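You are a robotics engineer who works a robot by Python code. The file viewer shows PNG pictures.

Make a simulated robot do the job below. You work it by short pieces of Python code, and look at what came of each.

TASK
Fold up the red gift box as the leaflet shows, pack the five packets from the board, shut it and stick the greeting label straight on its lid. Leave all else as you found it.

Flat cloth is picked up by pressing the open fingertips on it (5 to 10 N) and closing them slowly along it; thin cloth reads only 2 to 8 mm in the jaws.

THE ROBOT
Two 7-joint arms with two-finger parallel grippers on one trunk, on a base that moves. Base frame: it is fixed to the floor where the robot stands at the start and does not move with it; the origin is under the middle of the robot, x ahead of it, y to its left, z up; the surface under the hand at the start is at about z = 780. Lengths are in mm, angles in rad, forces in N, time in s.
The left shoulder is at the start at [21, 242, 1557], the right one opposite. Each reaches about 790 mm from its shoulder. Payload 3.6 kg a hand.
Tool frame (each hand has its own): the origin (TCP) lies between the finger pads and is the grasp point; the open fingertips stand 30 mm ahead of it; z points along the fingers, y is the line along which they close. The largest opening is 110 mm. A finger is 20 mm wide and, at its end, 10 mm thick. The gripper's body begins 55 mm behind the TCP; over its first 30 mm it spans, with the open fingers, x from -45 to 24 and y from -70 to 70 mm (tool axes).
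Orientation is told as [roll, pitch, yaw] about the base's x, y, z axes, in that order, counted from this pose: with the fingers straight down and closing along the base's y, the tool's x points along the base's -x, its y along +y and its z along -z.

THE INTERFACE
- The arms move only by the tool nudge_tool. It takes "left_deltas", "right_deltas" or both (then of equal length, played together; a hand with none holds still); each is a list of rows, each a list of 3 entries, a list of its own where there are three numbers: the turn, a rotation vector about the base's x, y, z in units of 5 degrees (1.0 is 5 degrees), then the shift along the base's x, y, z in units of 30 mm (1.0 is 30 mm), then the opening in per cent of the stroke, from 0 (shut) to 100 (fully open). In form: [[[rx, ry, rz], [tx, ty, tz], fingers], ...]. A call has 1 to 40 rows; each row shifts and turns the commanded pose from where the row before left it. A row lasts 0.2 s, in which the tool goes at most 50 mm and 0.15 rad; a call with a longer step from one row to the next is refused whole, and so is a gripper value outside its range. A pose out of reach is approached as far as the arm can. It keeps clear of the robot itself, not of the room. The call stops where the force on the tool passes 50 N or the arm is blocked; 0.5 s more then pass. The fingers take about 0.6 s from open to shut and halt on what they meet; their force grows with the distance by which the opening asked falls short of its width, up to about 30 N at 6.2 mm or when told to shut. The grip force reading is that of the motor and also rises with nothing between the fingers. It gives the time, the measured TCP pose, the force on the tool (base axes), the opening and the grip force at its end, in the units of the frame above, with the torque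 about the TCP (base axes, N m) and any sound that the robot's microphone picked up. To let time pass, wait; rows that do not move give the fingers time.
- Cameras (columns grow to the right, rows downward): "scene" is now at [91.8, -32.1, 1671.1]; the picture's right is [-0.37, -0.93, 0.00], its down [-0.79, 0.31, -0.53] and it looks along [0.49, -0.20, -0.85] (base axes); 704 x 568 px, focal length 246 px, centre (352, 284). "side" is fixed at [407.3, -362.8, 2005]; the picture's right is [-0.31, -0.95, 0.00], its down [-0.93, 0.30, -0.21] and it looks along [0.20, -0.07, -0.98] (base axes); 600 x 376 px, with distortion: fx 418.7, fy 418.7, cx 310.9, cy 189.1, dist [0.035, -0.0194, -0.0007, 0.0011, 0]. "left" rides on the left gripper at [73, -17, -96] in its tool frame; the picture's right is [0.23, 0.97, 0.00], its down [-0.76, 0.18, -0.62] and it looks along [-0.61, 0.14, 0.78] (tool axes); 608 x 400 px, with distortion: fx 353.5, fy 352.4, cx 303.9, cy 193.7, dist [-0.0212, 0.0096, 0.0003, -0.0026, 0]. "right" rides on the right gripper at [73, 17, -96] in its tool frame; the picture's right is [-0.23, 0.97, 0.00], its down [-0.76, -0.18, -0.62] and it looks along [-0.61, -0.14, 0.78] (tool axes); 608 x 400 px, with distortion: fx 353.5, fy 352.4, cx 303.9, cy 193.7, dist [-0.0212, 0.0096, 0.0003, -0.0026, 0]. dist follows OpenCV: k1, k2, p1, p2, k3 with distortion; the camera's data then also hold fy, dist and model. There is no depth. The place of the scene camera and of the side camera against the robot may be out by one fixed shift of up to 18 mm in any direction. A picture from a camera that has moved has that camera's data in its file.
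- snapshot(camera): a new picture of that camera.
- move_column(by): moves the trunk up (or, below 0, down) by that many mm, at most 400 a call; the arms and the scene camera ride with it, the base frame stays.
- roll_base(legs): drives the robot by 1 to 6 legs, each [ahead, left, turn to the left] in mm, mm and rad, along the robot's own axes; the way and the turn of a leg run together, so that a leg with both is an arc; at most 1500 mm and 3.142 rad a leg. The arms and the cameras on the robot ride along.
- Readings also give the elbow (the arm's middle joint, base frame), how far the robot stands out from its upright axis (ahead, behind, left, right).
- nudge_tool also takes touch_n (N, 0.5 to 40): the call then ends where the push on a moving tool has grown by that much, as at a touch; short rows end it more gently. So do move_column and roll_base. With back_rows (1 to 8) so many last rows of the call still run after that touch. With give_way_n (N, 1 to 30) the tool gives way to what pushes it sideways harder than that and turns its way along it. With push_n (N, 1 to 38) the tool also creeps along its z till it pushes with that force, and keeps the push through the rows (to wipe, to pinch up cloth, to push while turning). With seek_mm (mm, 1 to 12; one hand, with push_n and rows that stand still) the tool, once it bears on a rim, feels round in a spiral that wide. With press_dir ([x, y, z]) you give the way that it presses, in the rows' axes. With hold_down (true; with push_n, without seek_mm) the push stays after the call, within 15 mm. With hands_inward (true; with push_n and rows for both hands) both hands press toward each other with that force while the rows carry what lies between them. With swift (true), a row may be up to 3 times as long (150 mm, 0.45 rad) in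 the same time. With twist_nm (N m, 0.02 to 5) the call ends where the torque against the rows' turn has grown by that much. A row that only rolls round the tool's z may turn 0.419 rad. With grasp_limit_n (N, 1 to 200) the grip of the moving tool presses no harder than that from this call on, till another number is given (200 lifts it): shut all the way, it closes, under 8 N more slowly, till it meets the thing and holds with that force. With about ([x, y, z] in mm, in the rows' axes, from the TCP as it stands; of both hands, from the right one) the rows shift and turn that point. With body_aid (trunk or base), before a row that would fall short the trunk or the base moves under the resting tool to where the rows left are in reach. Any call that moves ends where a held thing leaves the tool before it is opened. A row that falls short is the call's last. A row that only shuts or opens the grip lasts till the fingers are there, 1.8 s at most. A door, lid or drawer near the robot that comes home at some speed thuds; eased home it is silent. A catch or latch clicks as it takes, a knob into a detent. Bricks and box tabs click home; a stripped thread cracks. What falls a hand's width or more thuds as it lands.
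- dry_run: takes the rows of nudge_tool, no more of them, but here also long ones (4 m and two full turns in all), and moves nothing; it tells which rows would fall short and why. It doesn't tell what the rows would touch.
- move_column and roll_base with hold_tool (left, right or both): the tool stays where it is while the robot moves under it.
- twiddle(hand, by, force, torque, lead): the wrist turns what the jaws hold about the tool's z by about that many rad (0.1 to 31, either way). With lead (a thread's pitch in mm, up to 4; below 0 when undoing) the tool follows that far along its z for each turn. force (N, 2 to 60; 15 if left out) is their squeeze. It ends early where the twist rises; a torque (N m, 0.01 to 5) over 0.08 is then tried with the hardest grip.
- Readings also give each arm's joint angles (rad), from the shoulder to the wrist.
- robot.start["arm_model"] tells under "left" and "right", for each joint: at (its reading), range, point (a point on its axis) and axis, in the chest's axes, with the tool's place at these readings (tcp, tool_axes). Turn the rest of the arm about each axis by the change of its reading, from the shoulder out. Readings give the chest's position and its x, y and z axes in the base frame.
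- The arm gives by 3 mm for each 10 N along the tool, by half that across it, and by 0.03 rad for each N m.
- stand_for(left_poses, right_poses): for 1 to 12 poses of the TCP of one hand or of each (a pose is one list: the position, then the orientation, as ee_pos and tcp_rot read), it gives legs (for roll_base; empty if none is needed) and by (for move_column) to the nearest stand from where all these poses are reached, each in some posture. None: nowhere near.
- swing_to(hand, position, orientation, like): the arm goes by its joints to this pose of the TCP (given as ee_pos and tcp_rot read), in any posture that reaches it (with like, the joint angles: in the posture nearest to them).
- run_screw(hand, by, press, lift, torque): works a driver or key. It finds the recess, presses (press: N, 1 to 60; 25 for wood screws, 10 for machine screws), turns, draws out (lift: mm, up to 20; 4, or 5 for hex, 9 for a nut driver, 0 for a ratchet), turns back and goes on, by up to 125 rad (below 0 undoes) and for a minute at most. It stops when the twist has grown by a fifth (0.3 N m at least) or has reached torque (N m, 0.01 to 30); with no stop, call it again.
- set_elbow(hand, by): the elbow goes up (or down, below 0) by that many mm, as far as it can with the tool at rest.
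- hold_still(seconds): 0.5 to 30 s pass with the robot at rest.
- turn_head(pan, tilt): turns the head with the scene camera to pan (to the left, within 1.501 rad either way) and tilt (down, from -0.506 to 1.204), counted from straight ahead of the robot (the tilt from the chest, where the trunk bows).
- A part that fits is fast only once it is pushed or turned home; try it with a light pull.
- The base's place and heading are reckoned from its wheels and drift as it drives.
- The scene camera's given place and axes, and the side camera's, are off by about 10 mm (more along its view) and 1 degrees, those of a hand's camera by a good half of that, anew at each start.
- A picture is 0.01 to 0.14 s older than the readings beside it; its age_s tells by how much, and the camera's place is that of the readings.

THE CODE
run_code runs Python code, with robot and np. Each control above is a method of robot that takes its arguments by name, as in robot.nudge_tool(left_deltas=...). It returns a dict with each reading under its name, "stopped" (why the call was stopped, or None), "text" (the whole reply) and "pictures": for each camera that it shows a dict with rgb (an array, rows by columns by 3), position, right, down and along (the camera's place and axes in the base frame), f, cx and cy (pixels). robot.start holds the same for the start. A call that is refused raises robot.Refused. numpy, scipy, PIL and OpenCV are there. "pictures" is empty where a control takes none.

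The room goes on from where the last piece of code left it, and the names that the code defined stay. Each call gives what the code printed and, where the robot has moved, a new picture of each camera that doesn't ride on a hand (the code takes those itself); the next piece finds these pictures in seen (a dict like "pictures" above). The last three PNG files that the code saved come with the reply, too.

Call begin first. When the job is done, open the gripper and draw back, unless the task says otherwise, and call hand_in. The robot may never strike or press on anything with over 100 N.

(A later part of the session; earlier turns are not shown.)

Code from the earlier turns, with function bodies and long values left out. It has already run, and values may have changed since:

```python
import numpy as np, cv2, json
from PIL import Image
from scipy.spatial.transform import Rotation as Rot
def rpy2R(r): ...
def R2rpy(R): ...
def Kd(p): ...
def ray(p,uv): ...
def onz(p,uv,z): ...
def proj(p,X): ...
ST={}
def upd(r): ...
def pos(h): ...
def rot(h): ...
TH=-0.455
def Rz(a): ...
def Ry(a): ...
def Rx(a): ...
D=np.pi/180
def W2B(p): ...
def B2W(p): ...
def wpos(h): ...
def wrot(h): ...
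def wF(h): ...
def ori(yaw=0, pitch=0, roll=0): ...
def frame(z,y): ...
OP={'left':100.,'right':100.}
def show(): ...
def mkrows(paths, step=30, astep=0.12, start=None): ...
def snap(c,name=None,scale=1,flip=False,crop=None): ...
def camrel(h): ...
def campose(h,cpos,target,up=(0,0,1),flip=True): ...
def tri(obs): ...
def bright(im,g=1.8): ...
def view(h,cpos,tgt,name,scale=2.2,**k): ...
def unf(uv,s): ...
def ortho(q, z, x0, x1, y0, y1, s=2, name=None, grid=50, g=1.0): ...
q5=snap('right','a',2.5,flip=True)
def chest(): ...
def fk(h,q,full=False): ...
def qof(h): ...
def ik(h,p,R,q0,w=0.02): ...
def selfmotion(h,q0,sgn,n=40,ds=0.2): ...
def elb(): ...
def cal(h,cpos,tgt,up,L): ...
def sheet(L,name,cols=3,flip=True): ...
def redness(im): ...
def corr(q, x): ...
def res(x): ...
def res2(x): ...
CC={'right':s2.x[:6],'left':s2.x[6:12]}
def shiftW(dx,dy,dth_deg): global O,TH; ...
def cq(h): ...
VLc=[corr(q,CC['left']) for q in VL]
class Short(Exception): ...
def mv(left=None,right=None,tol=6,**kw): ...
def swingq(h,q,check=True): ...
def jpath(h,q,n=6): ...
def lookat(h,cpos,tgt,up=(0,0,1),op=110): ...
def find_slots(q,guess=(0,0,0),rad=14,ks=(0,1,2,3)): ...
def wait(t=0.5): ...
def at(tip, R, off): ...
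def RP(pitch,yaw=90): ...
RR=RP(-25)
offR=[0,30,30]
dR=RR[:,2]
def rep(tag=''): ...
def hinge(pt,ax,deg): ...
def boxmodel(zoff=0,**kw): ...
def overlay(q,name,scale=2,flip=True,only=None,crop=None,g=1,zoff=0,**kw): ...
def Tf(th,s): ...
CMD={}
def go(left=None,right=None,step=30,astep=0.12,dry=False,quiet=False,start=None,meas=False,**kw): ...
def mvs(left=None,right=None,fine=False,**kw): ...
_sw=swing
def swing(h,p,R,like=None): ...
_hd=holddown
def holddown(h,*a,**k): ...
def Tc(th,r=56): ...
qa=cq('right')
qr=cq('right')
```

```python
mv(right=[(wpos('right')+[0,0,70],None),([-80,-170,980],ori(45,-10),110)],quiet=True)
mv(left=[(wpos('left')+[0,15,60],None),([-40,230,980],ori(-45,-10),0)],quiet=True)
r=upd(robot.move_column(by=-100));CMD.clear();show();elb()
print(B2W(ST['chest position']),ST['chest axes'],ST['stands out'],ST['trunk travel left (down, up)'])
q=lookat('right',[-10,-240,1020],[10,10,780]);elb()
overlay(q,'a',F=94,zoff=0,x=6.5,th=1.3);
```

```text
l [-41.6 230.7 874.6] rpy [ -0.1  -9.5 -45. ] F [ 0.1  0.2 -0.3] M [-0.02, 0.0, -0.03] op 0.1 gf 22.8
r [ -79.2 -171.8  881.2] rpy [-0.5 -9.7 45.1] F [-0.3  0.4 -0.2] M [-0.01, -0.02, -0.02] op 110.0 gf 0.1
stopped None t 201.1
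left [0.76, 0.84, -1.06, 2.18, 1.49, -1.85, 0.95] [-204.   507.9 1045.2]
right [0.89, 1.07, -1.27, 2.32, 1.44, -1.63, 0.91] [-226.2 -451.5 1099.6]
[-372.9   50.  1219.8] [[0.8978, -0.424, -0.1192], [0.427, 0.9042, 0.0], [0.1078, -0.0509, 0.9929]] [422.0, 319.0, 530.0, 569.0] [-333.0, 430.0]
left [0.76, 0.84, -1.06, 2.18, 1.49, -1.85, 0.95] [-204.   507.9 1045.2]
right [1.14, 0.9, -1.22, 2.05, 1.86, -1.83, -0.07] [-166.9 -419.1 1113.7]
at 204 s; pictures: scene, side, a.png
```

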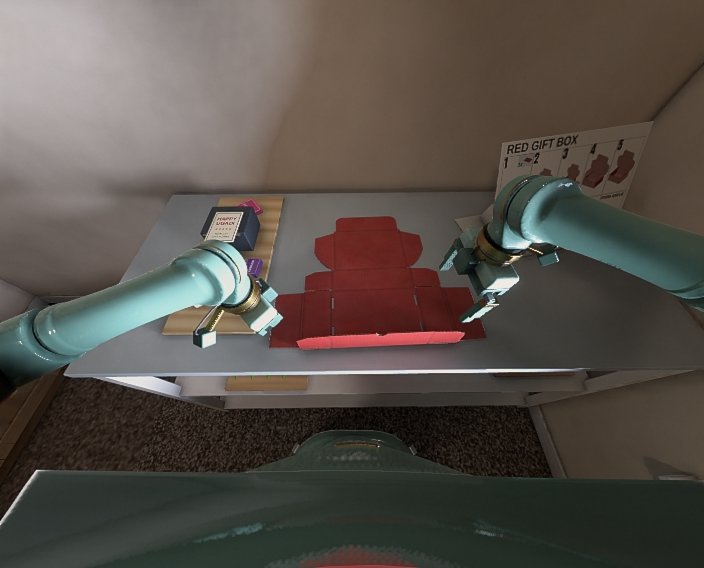

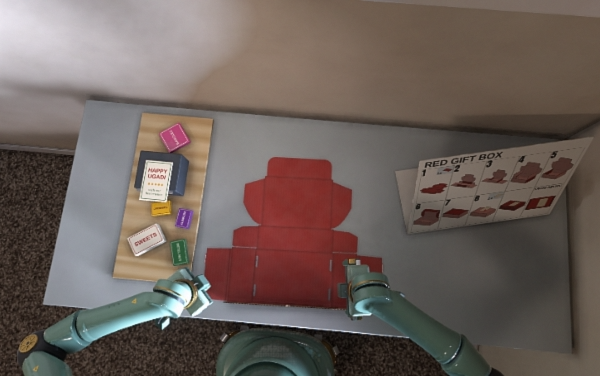

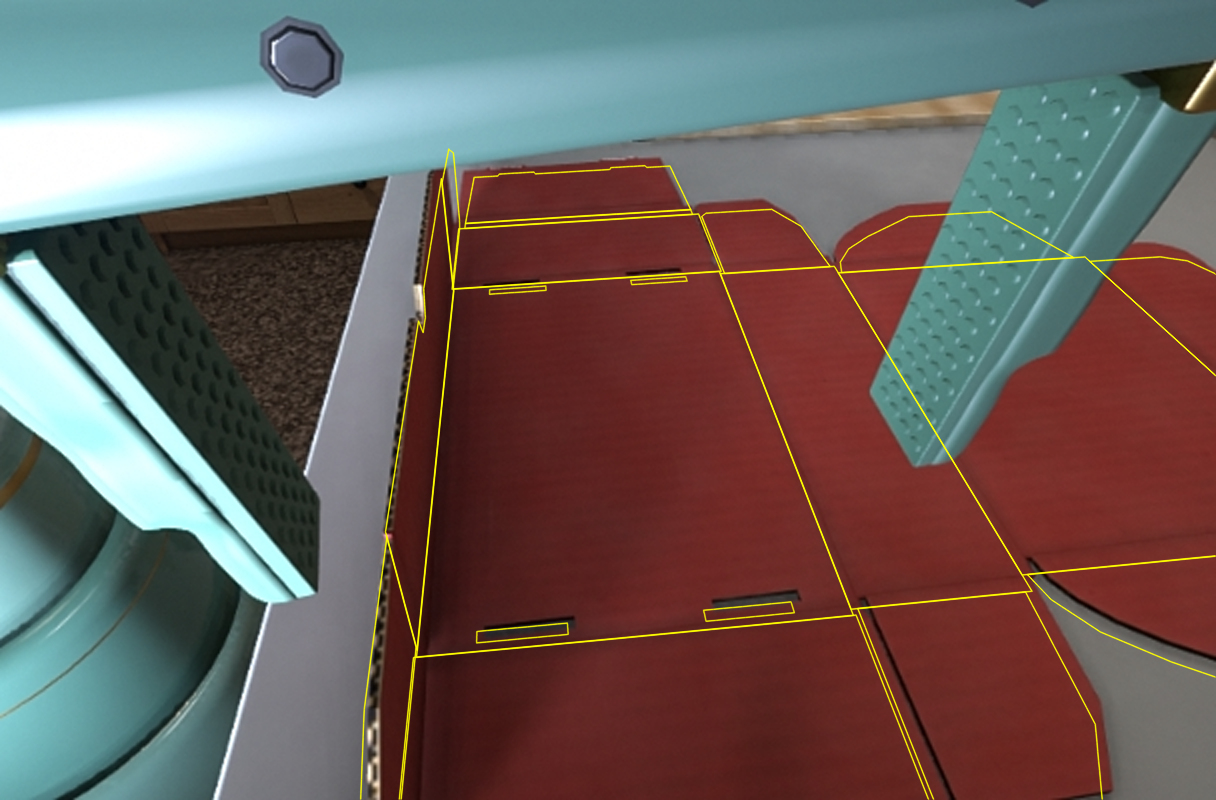

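```python
f=find_slots(q,(7,3,2));print(f);shiftW(*f)
Rw=RP(-0)
mvs(left=[([-20,240,930],None)],quiet=True)
mvs(right=[([-73.5,-35,915],RP(3),36)],fine=True,quiet=True)
mvs(right=[([-74,-35,848],RP(3),36)],step=12,fine=True);elb()
q=cq('right');overlay(q,'a',F=94);
RS=frame([0.3,-0.8,-0.52],[-0.94,-0.35,0]);print(RS)
go(left=[([60,260,900],RS,0),(at([240,215,830],RS,[0,0,30]),RS),(at([240,140,795],RS,[0,0,30]),RS)],dry=True);
```

```text
0 [ 42.1 112.4] 29.3
1 [-39.1 108.3] 30.7
2 [  52.6 -103. ] 32.8
3 [ -29.1 -107.6] 33.1
(np.float64(6.621112637739995), np.float64(2.5077354323167143), np.float64(2.75677063735802))
l [-19.2 239.6 927.3] rpy [ -0.2  -9.5 -47.8] F [-0.4 -0.5 -0.8] M [0.0, -0.01, 0.01] op 0.1 gf 22.4
r [-72.3 -35.2 847.4] rpy [ 3.  -0.1 90. ] F [-0.1 -0.   0.3] M [0.0, 0.0, 0.03] op 36.6 gf 0.1
stopped None t 211.7
left [0.91, 0.88, -1.04, 2.21, 1.7, -1.95, 1.0] [-166.3  521.4 1075.7]
right [1.09, 0.5, -1.5, 1.96, 1.67, -1.91, 0.43] [-142.2 -309.6 1056.1]
[[ 0.2 -0.9  0.3]
 [-0.5 -0.4 -0.8]
 [ 0.9 -0.  -0.5]]
34 every row is in reach
at 212 s; pictures: scene, side, a.png
```

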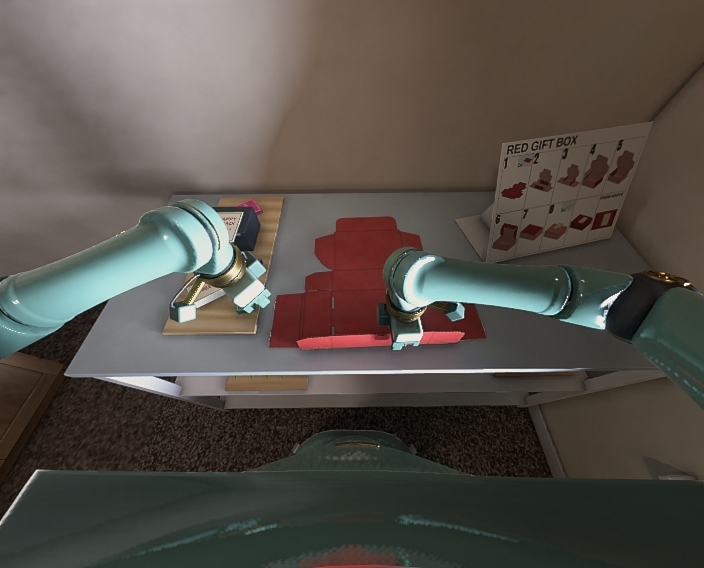

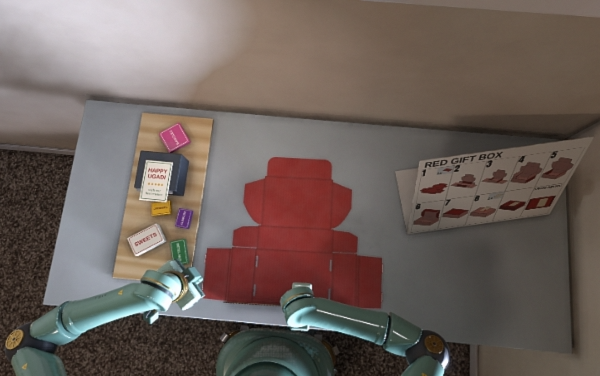

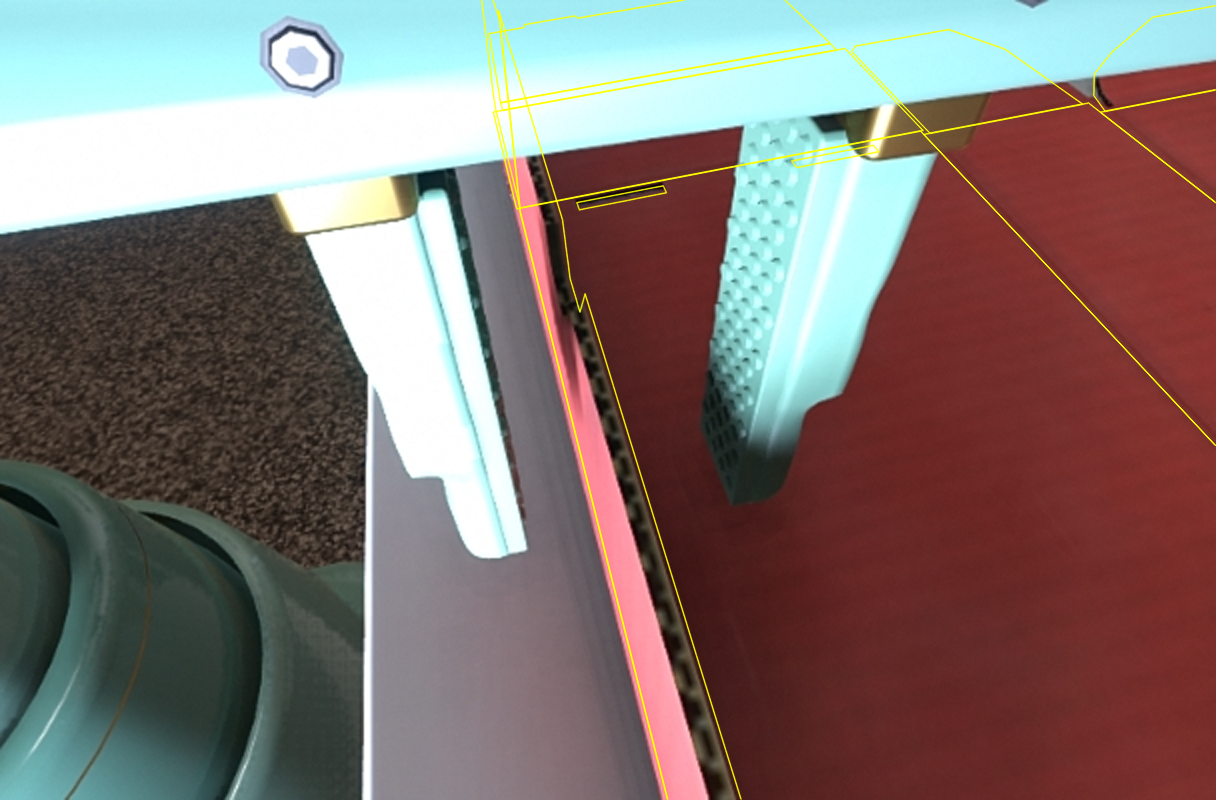

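```python
q5c=corr(q5,CC['right'])
X,e=tri([(VLc[5],(245,281)),(q5c,unf((707,447),2.5))]);print('block FR top',B2W(X),e);BLK=X
X,e=tri([(VLc[5],(370,279)),(q5c,unf((674,446),2.5))]);print('block FL top',B2W(X),e)
mv(right=[(None,None,0)]*4,quiet=True);wait(.6);show()
p0=wpos('right');R0_=wrot('right')
def arc(p,R,c,ax,deg):
    Q=Rot.from_rotvec(np.array(ax,float)*deg*D).as_matrix();c=np.array(c,float)
    return c+Q@(p-c),Q@R
G0=(p0,R0_)
pa=[arc(p0+[0,0,1.5],R0_,[-77,0,783],[0,1,0],-a) for a in(0,7,14,21,28)]
mvs(right=pa,astep=0.05);elb()
```

```text
block FR top [216.5 334.9 866.9] [np.float64(2.3944160433663333), np.float64(2.394416043366335)]
block FL top [219.5 449.  867.7] [np.float64(1.781775024009707), np.float64(1.7817750240098011)]
l [-19.2 239.6 927.3] rpy [ -0.2  -9.5 -47.8] F [-0.2  0.7 -0.4] M [-0.01, -0.03, 0.0] op 0.1 gf 22.4
r [-72.  -33.5 849.6] rpy [ 2.9 -0.2 90. ] F [ 0.2 -0.3  1.2] M [0.06, -0.13, -0.02] op 2.4 gf 29.8
stopped None t 213.5
l [-19.2 239.6 927.3] rpy [ -0.2  -9.5 -47.8] F [0.3 0.6 0.1] M [0.02, -0.02, 0.0] op 0.1 gf 22.9
r [-103.8  -34.9  847.2] rpy [-25.2  -0.1  89.9] F [ 0.1  0.7 -0.6] M [0.0, 0.11, -0.01] op 2.4 gf 30.1
stopped None t 217.2
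left [0.91, 0.88, -1.04, 2.21, 1.7, -1.95, 1.01] [-166.3  521.4 1075.7]
right [0.94, 0.54, -1.66, 2.27, 1.02, -2.06, 0.77] [-173.4 -322.5 1024.3]
at 217 s; pictures: scene, side
```

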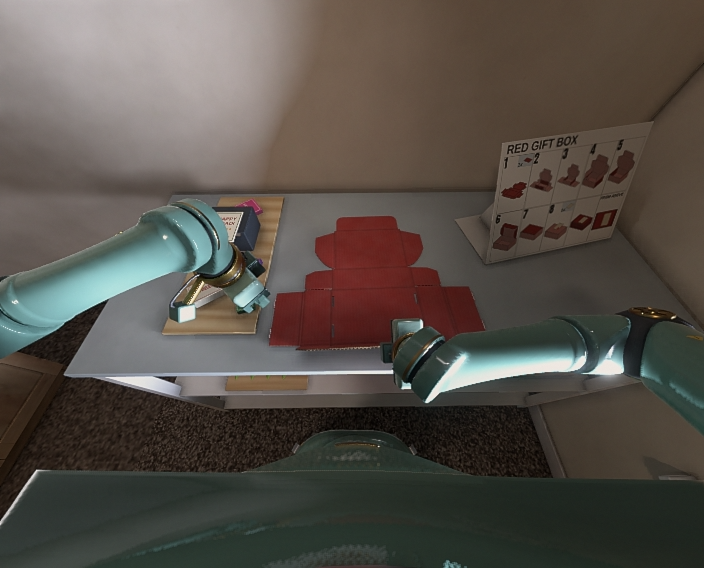

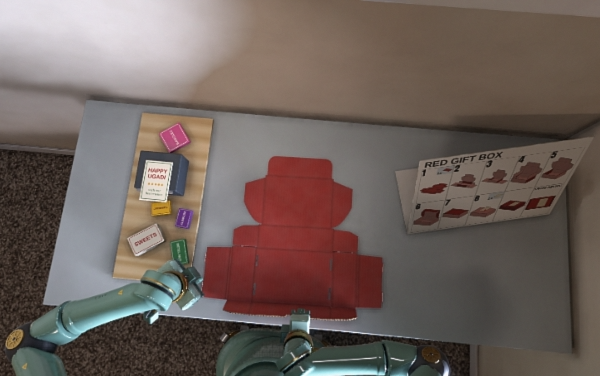

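```python
RS=frame([0.35,-0.72,-0.6],[-0.9,-0.437,0]);TIP=[0,0,30]
go(left=[([60,260,930],RS,0),(at([215,200,860],RS,TIP),RS),(at([228,185,825],RS,TIP),RS)],dry=True)
mvs(left=[([60,260,930],RS,0),(at([215,200,860],RS,TIP),RS)]);elb()
qa=cq('left')
mvs(left=[(at([228,190,832],RS,TIP),RS)],step=10);elb()
qb=cq('left')
overlay(qa,'a',F=66,flip=False);overlay(qb,'b',F=66,flip=False)
sc=cq('scene');Image.fromarray(sc['rgb'][150:420,150:550]).resize((1200,810),Image.LANCZOS).save('c.png')
```

```text
33 every row is in reach
l [202.2 220.  879.9] rpy [  0.2  53.2 116.4] F [ 0.1 -0.4  1.1] M [0.0, 0.0, -0.01] op 0.1 gf 22.7
r [-103.7  -34.9  847.2] rpy [-25.2  -0.1  89.9] F [-0.4 -0.3 -0.9] M [0.03, 0.06, -0.01] op 2.4 gf 30.4
stopped None t 224.3
left [0.9, 0.61, -0.89, 1.18, 1.95, -0.96, 2.38] [-130.7  456.3 1039.4]
right [0.94, 0.54, -1.66, 2.27, 1.02, -2.06, 0.77] [-173.4 -322.5 1024.3]
l [216.4 211.  849.6] rpy [  0.2  53.2 116.4] F [-0.6 -0.1  0. ] M [0.01, -0.01, 0.04] op 0.1 gf 22.6
r [-103.6  -34.8  847.2] rpy [-25.2  -0.1  89.9] F [ 0.6  0.2 -2.1] M [0.02, 0.06, 0.02] op 2.4 gf 30.9
stopped None t 226.8
left [0.91, 0.5, -0.86, 0.99, 1.97, -0.97, 2.24] [-123.3  422.  1033.8]
right [0.94, 0.54, -1.66, 2.27, 1.02, -2.06, 0.77] [-173.4 -322.5 1024.3]
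at 227 s; pictures: scene, side, a.png, b.png, c.png
```

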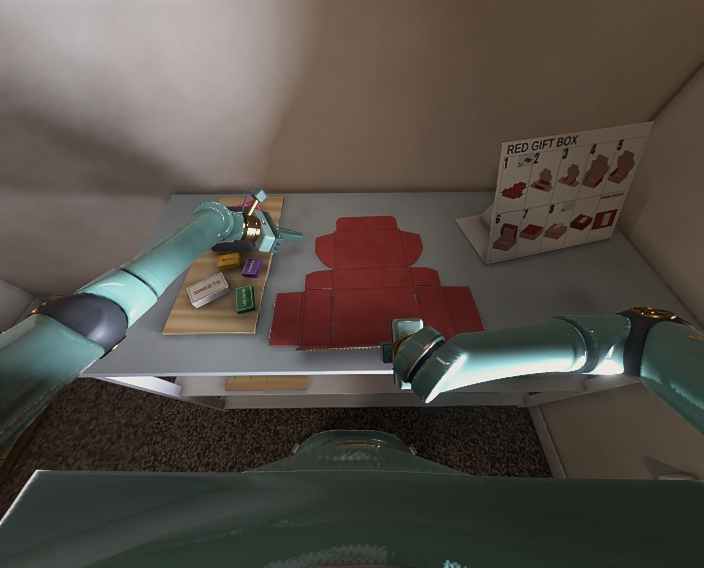

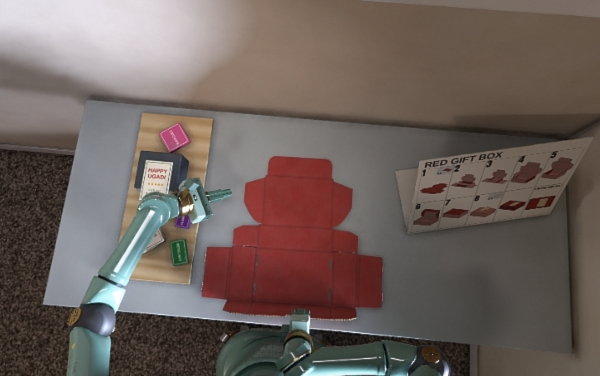

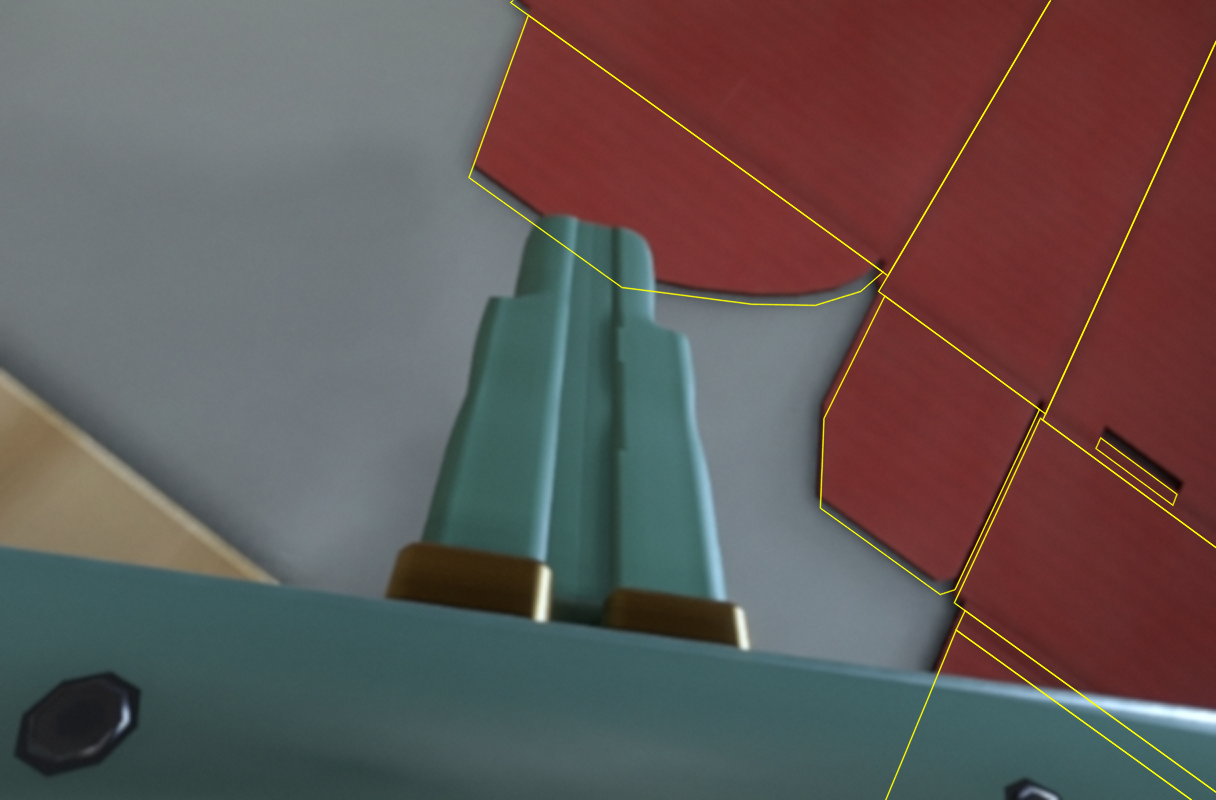

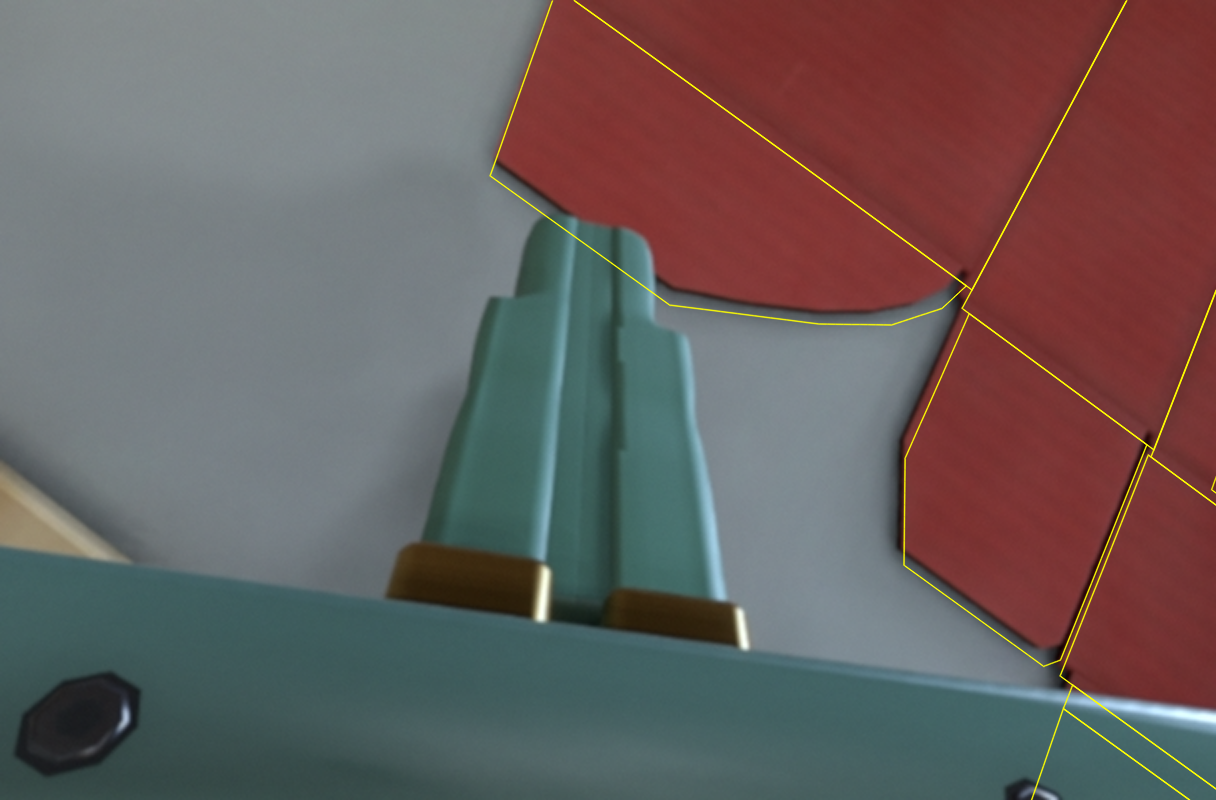

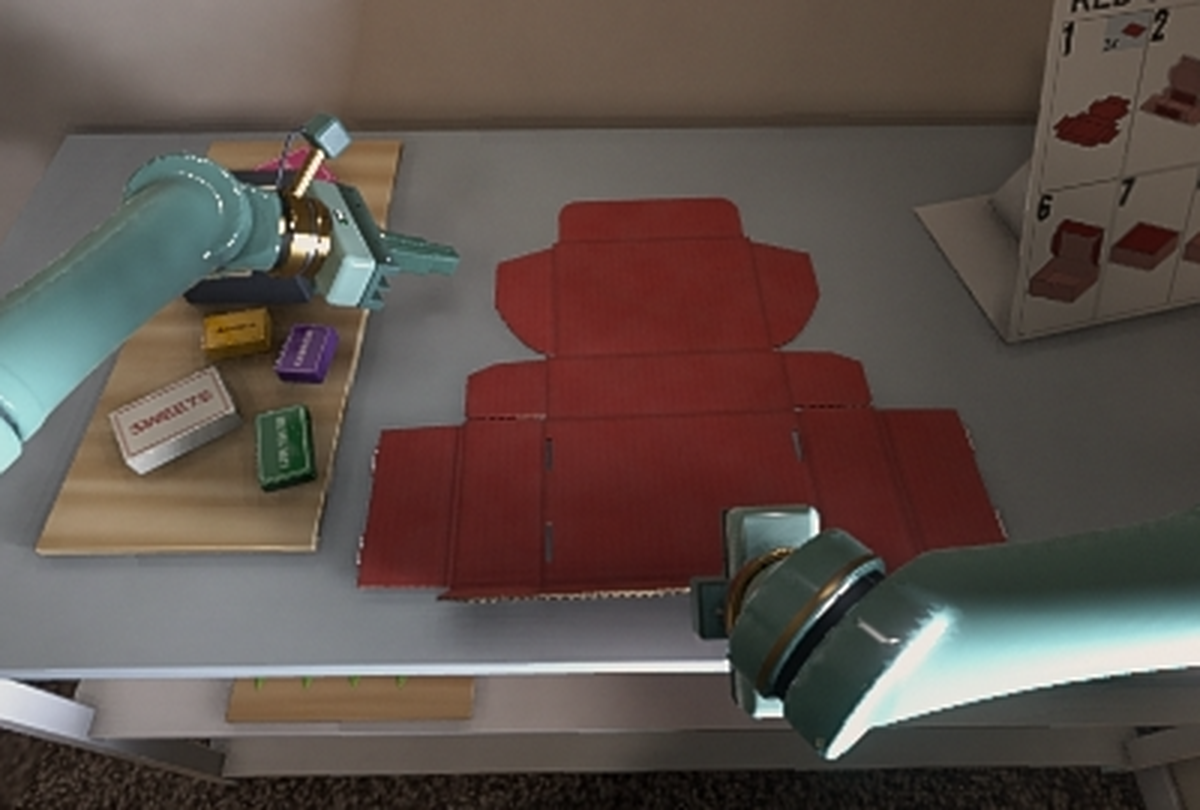

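```python
p,R=arc(G0[0],G0[1],[-77,0,783],[0,1,0],-36)
go(right=[(p+[15,0,70],R)],dry=True)
mvs(right=[(p+[15,0,70],R)],step=8);elb()
qb=cq('left')
overlay(qb,'b',F=66,flip=False)
sc=cq('scene');Image.fromarray(sc['rgb'][150:420,150:550]).resize((1200,810),Image.LANCZOS).save('c.png')
```

```text
3 every row is in reach
l [216.4 211.  849.6] rpy [  0.2  53.2 116.4] F [-0.1  0.1  0.3] M [-0.02, 0.01, -0.03] op 0.1 gf 22.8
r [-95.9 -34.7 911.5] rpy [-33.3   0.   90.1] F [ 0.6  0.8 -0.6] M [0.02, 0.08, -0.01] op 2.4 gf 30.2
stopped None t 229.5
left [0.91, 0.5, -0.86, 0.99, 1.97, -0.97, 2.24] [-123.3  422.  1033.8]
right [0.98, 0.52, -1.59, 2.42, 1.15, -2.35, 0.94] [-165.4 -317.1 1032.9]
at 230 s; pictures: scene, side, b.png, c.png
```

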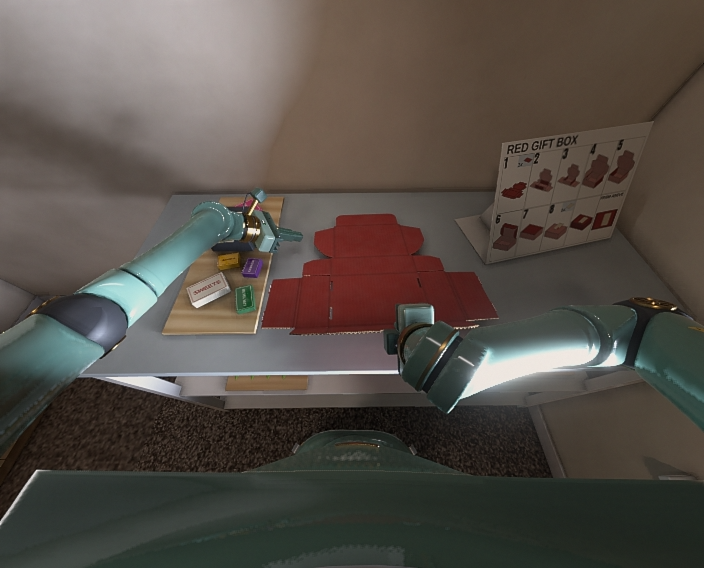

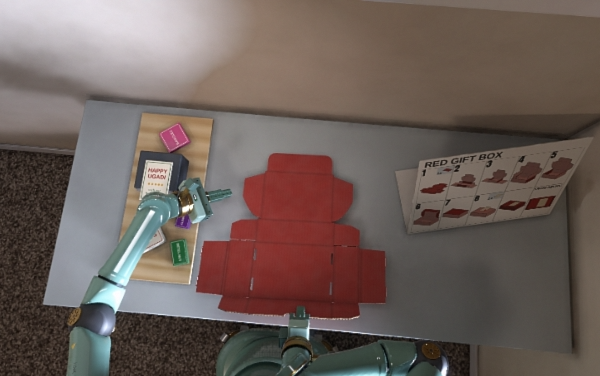

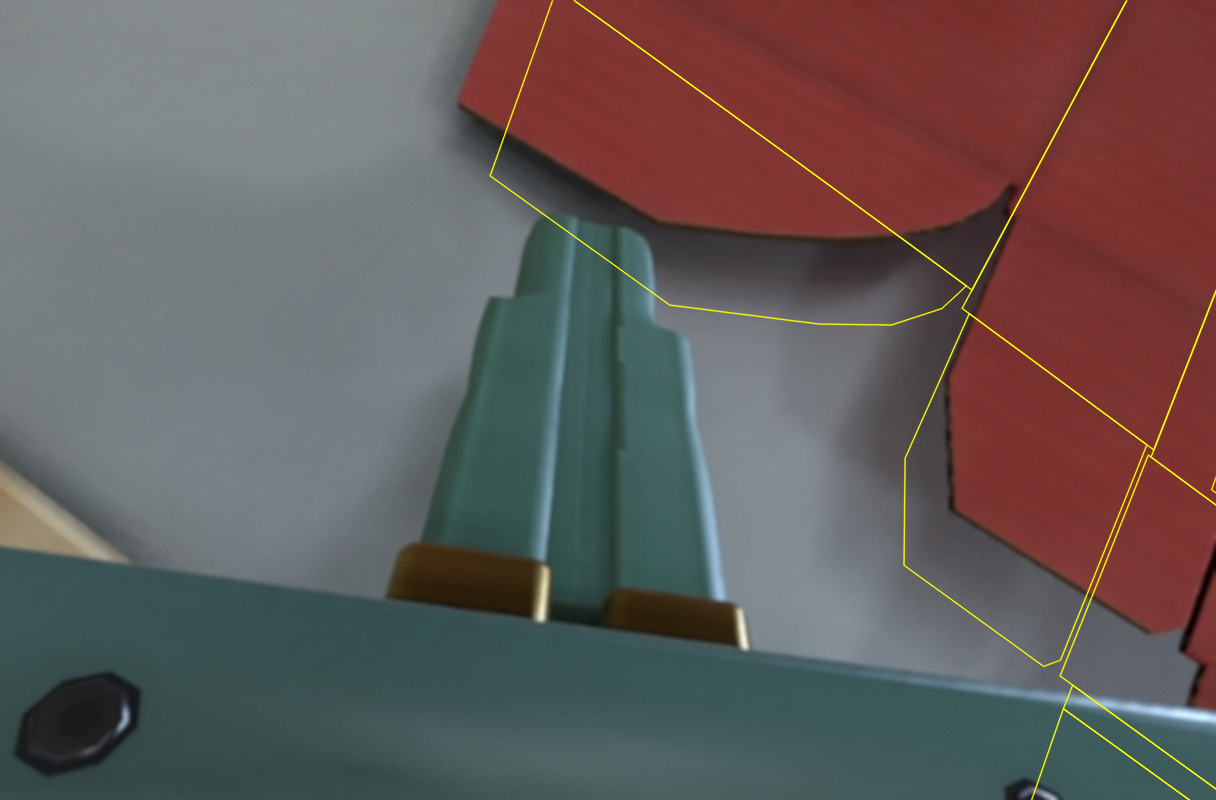

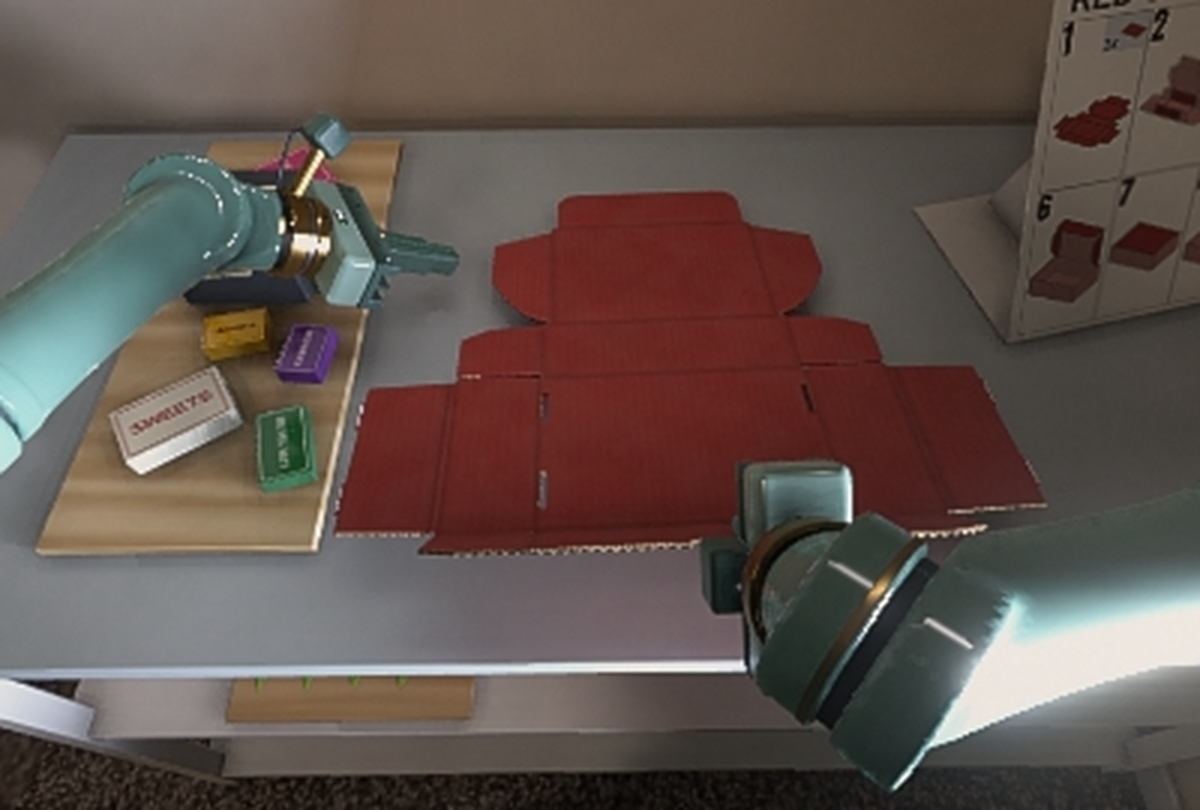

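```python
def onplane(q,uv,ax,val):
    o,v=ray(q,uv);o=B2W(o);v=Rz(-TH)@v;return o+v*(val-o[ax])/v[ax]
def px(uv,s=2,flip=False):
    u=(np.array(uv,float)+.5)/s-.5
    return np.array([607,399])-u if flip else u
for uv,y in(((657,220),160),((459,104),160),((951,511),180),((1013,186),101)): print(onplane(qb,px(uv),1,y))
mvs(right=[(p+[15,0,105],R)],step=8,quiet=True)
qb=cq('left');overlay(qb,'b',F=66,flip=False,only=['x']);
```

```text
[225.3 160.  808.6]
[278.7 160.  799. ]
[142.8 180.  818.5]
[162.6 101.  816.5]
at 232 s; pictures: scene, side, b.png
```

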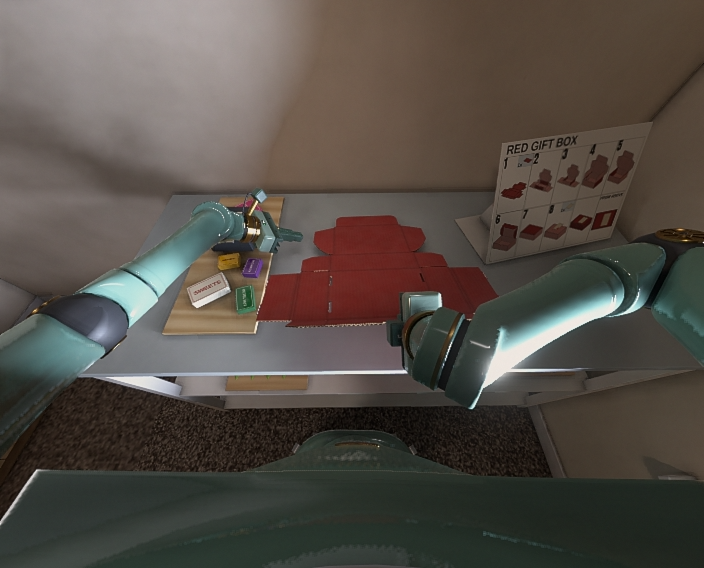

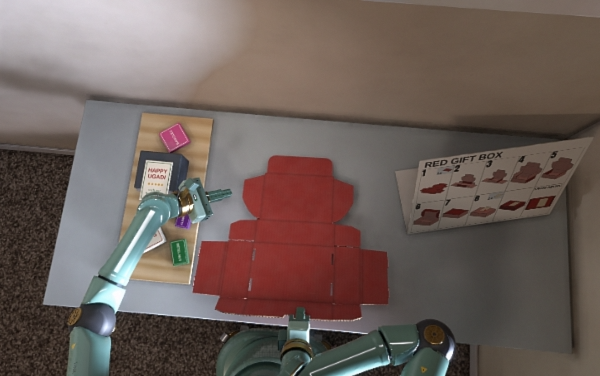

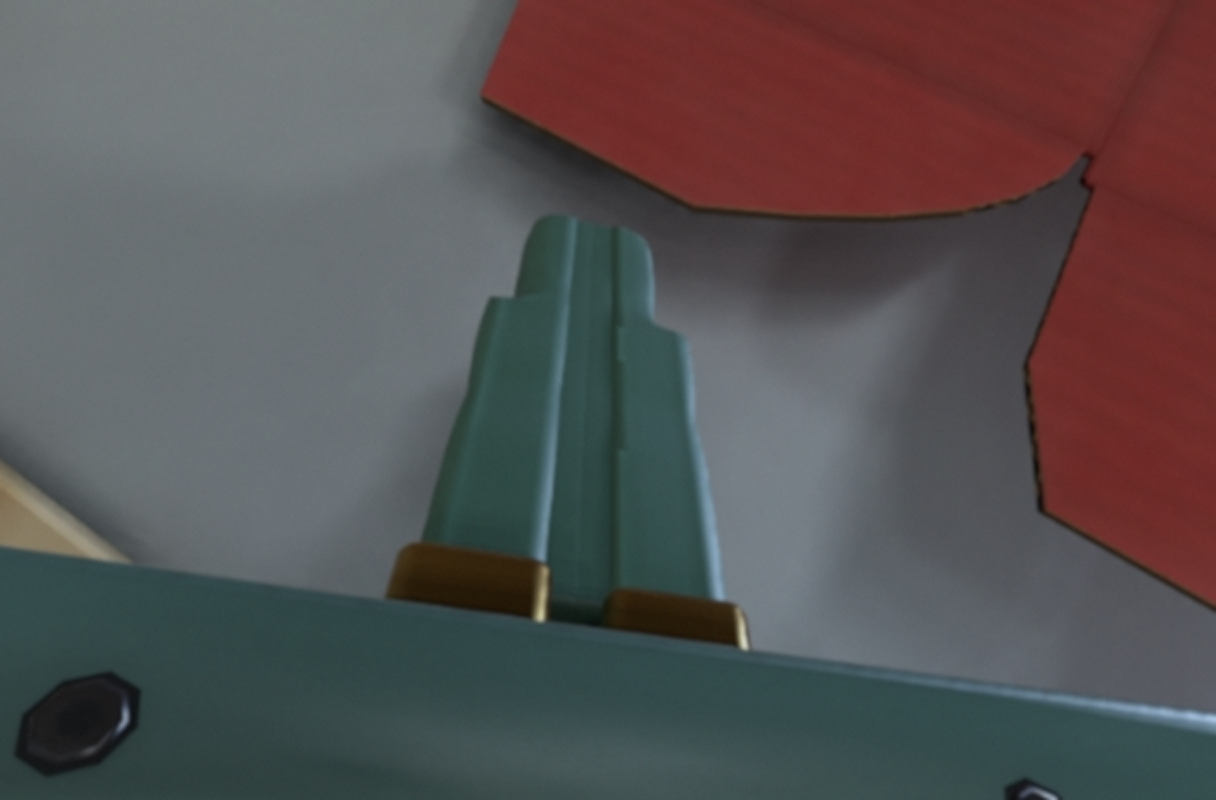

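```python
mvs(left=[(at([238,182,800],RS,TIP),RS),(at([240,176,794],RS,TIP),RS)],step=8,quiet=True,fine=True)
mvs(left=[(at([246,138,795],RS,TIP),RS)],step=5)
qa=cq('left');overlay(qa,'a',only=['x'],flip=False)
mvs(left=[(at([243,136,812],RS,TIP),RS)],step=5,quiet=True)
p1,R1=arc(G0[0],G0[1],[-77,0,783],[0,1,0],-15)
mvs(right=[(p+[8,0,50],R),(p1+[0,0,12],R1),(G0[0]+[0,0,3],G0[1])],step=8,astep=.06);elb()
qb=cq('left');overlay(qb,'b',B=5,Lid=5,F=94,flip=False);
```

```text
l [234.5 159.1 812.7] rpy [  0.2  53.2 116. ] F [ 0.7  2.3 -0.9] M [-0.02, 0.01, 0.01] op 0.1 gf 22.1
r [-96.  -36.7 947.5] rpy [-33.2   0.3  89. ] F [-1.2 -2.9 -0.6] M [-0.15, 0.16, -0.5] op 2.4 gf 30.1
stopped None t 237.7
l [231.  157.  828.6] rpy [  0.3  53.1 115.9] F [ 0.4  2.9 -1.2] M [-0.01, 0.01, -0.01] op 0.1 gf 22.4
r [-71.  -34.1 853.7] rpy [ 2.7 -0.3 90. ] F [ 0.3 -1.5  0.9] M [0.06, -0.15, -0.57] op 3.0 gf 29.5
stopped None t 244.6
left [0.96, 0.31, -0.86, 0.76, 1.94, -0.94, 2.15] [-103.6  366.7 1029.9]
right [1.44, 0.47, -1.89, 1.97, 1.67, -1.51, 0.4] [ -98.3 -307.9 1136.7]
at 245 s; pictures: scene, side, a.png, b.png
```

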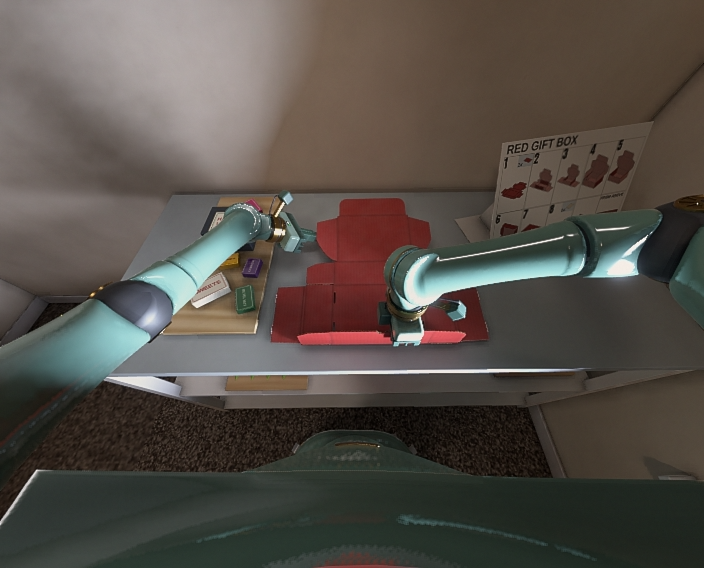

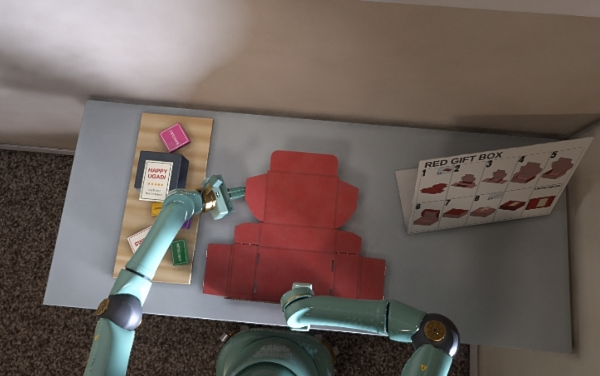

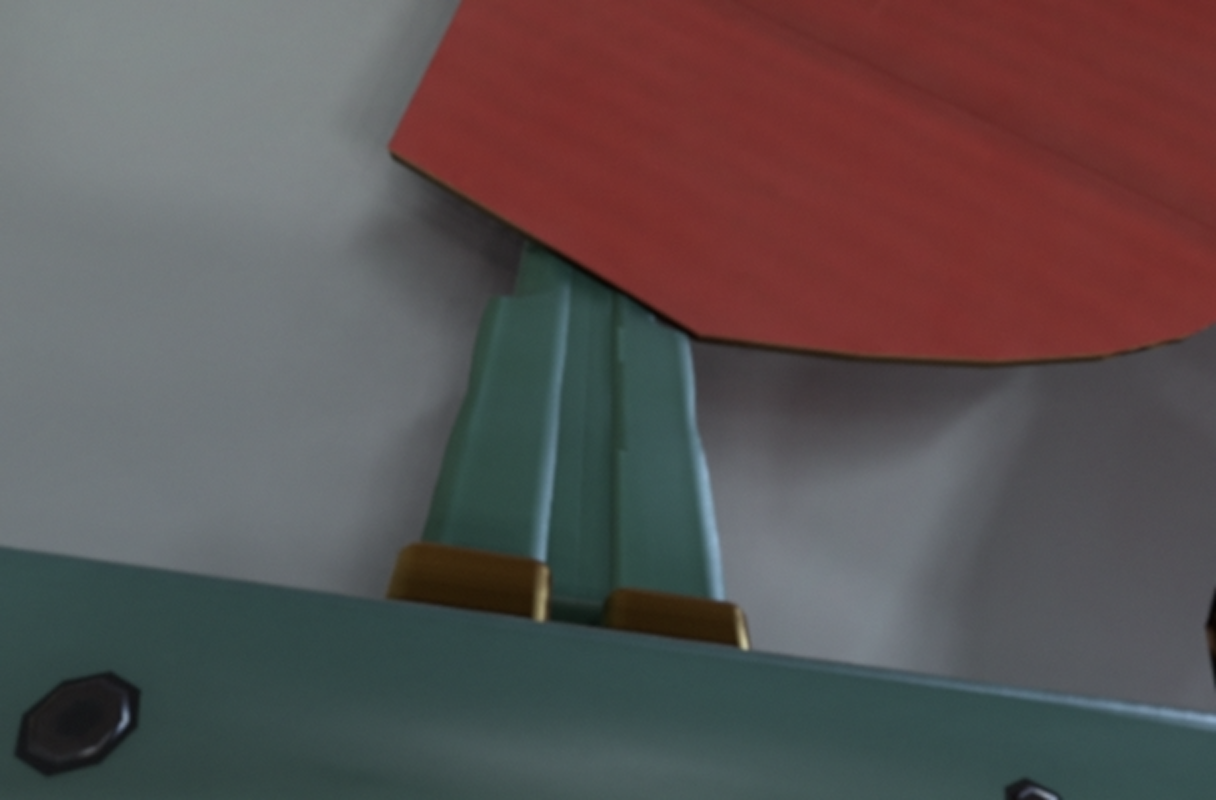

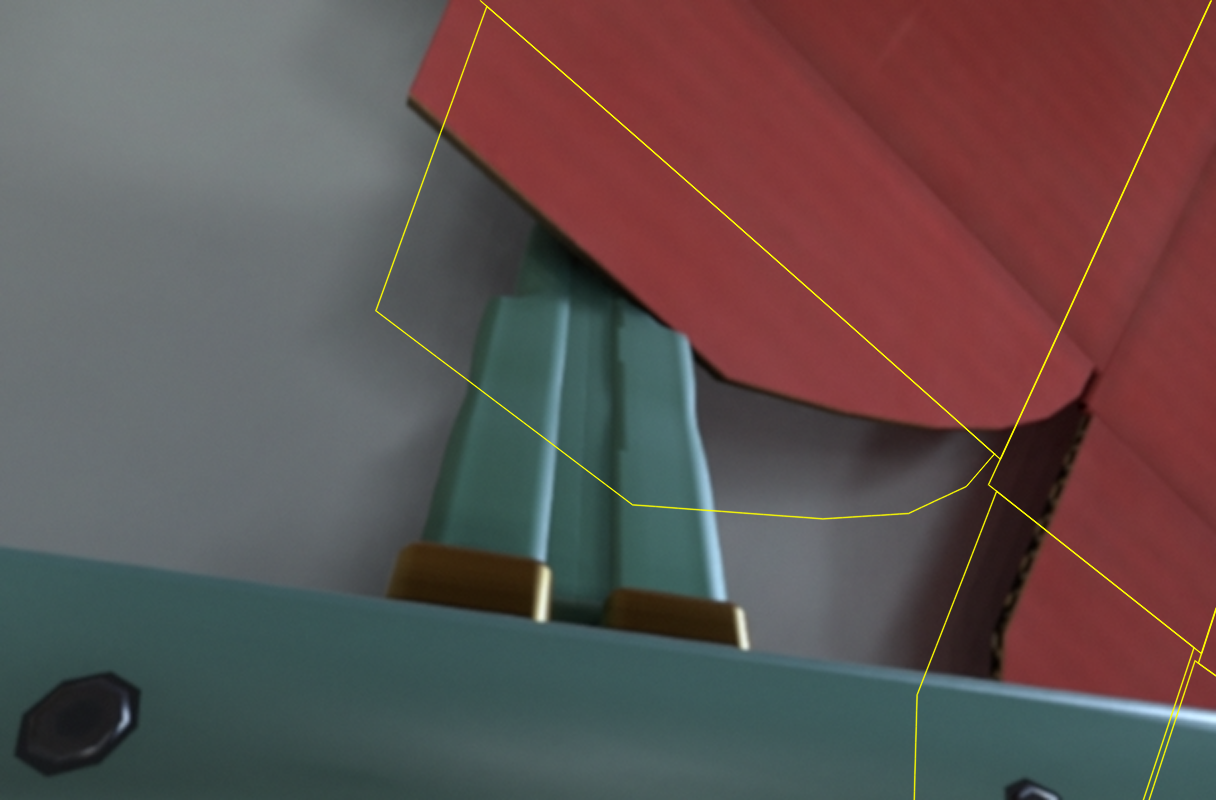

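```python
RS2=frame([0.25,-0.95,-0.17],[-0.967,-0.254,0]);RS1=frame([0.3,-0.86,-0.4],[-0.944,-0.33,0])
pa=[(at([236,138,840],RS,TIP),RS),(at([224,134,870],RS1,TIP),RS1),(at([208,124,895],RS2,TIP),RS2)]
go(left=pa,dry=True)
mvs(left=pa,step=6,astep=.05);elb()
qb=cq('left');overlay(qb,'b',only=['x'],flip=False)
sc=cq('scene');Image.fromarray(sc['rgb'][150:420,150:550]).resize((1200,810),Image.LANCZOS).save('c.png')
```

```text
7 every row is in reach
l [201.8 154.1 900.8] rpy [ -1.5  80.2 103.4] F [ 3.2  3.7 -0.4] M [0.03, 0.02, 0.01] op 0.1 gf 22.9
r [-73.6 -35.2 851.4] rpy [ 3.1 -0.3 89.9] F [-3.7 -3.4 -1.4] M [0.17, -0.01, -0.59] op 2.6 gf 30.1
stopped None t 248.7
left [0.83, 0.32, -0.55, 0.82, 2.41, -1.28, 1.82] [-123.6  377.8 1006.4]
right [1.44, 0.47, -1.89, 1.97, 1.68, -1.51, 0.4] [ -95.8 -306.8 1136.5]
at 249 s; pictures: scene, side, b.png, c.png
```

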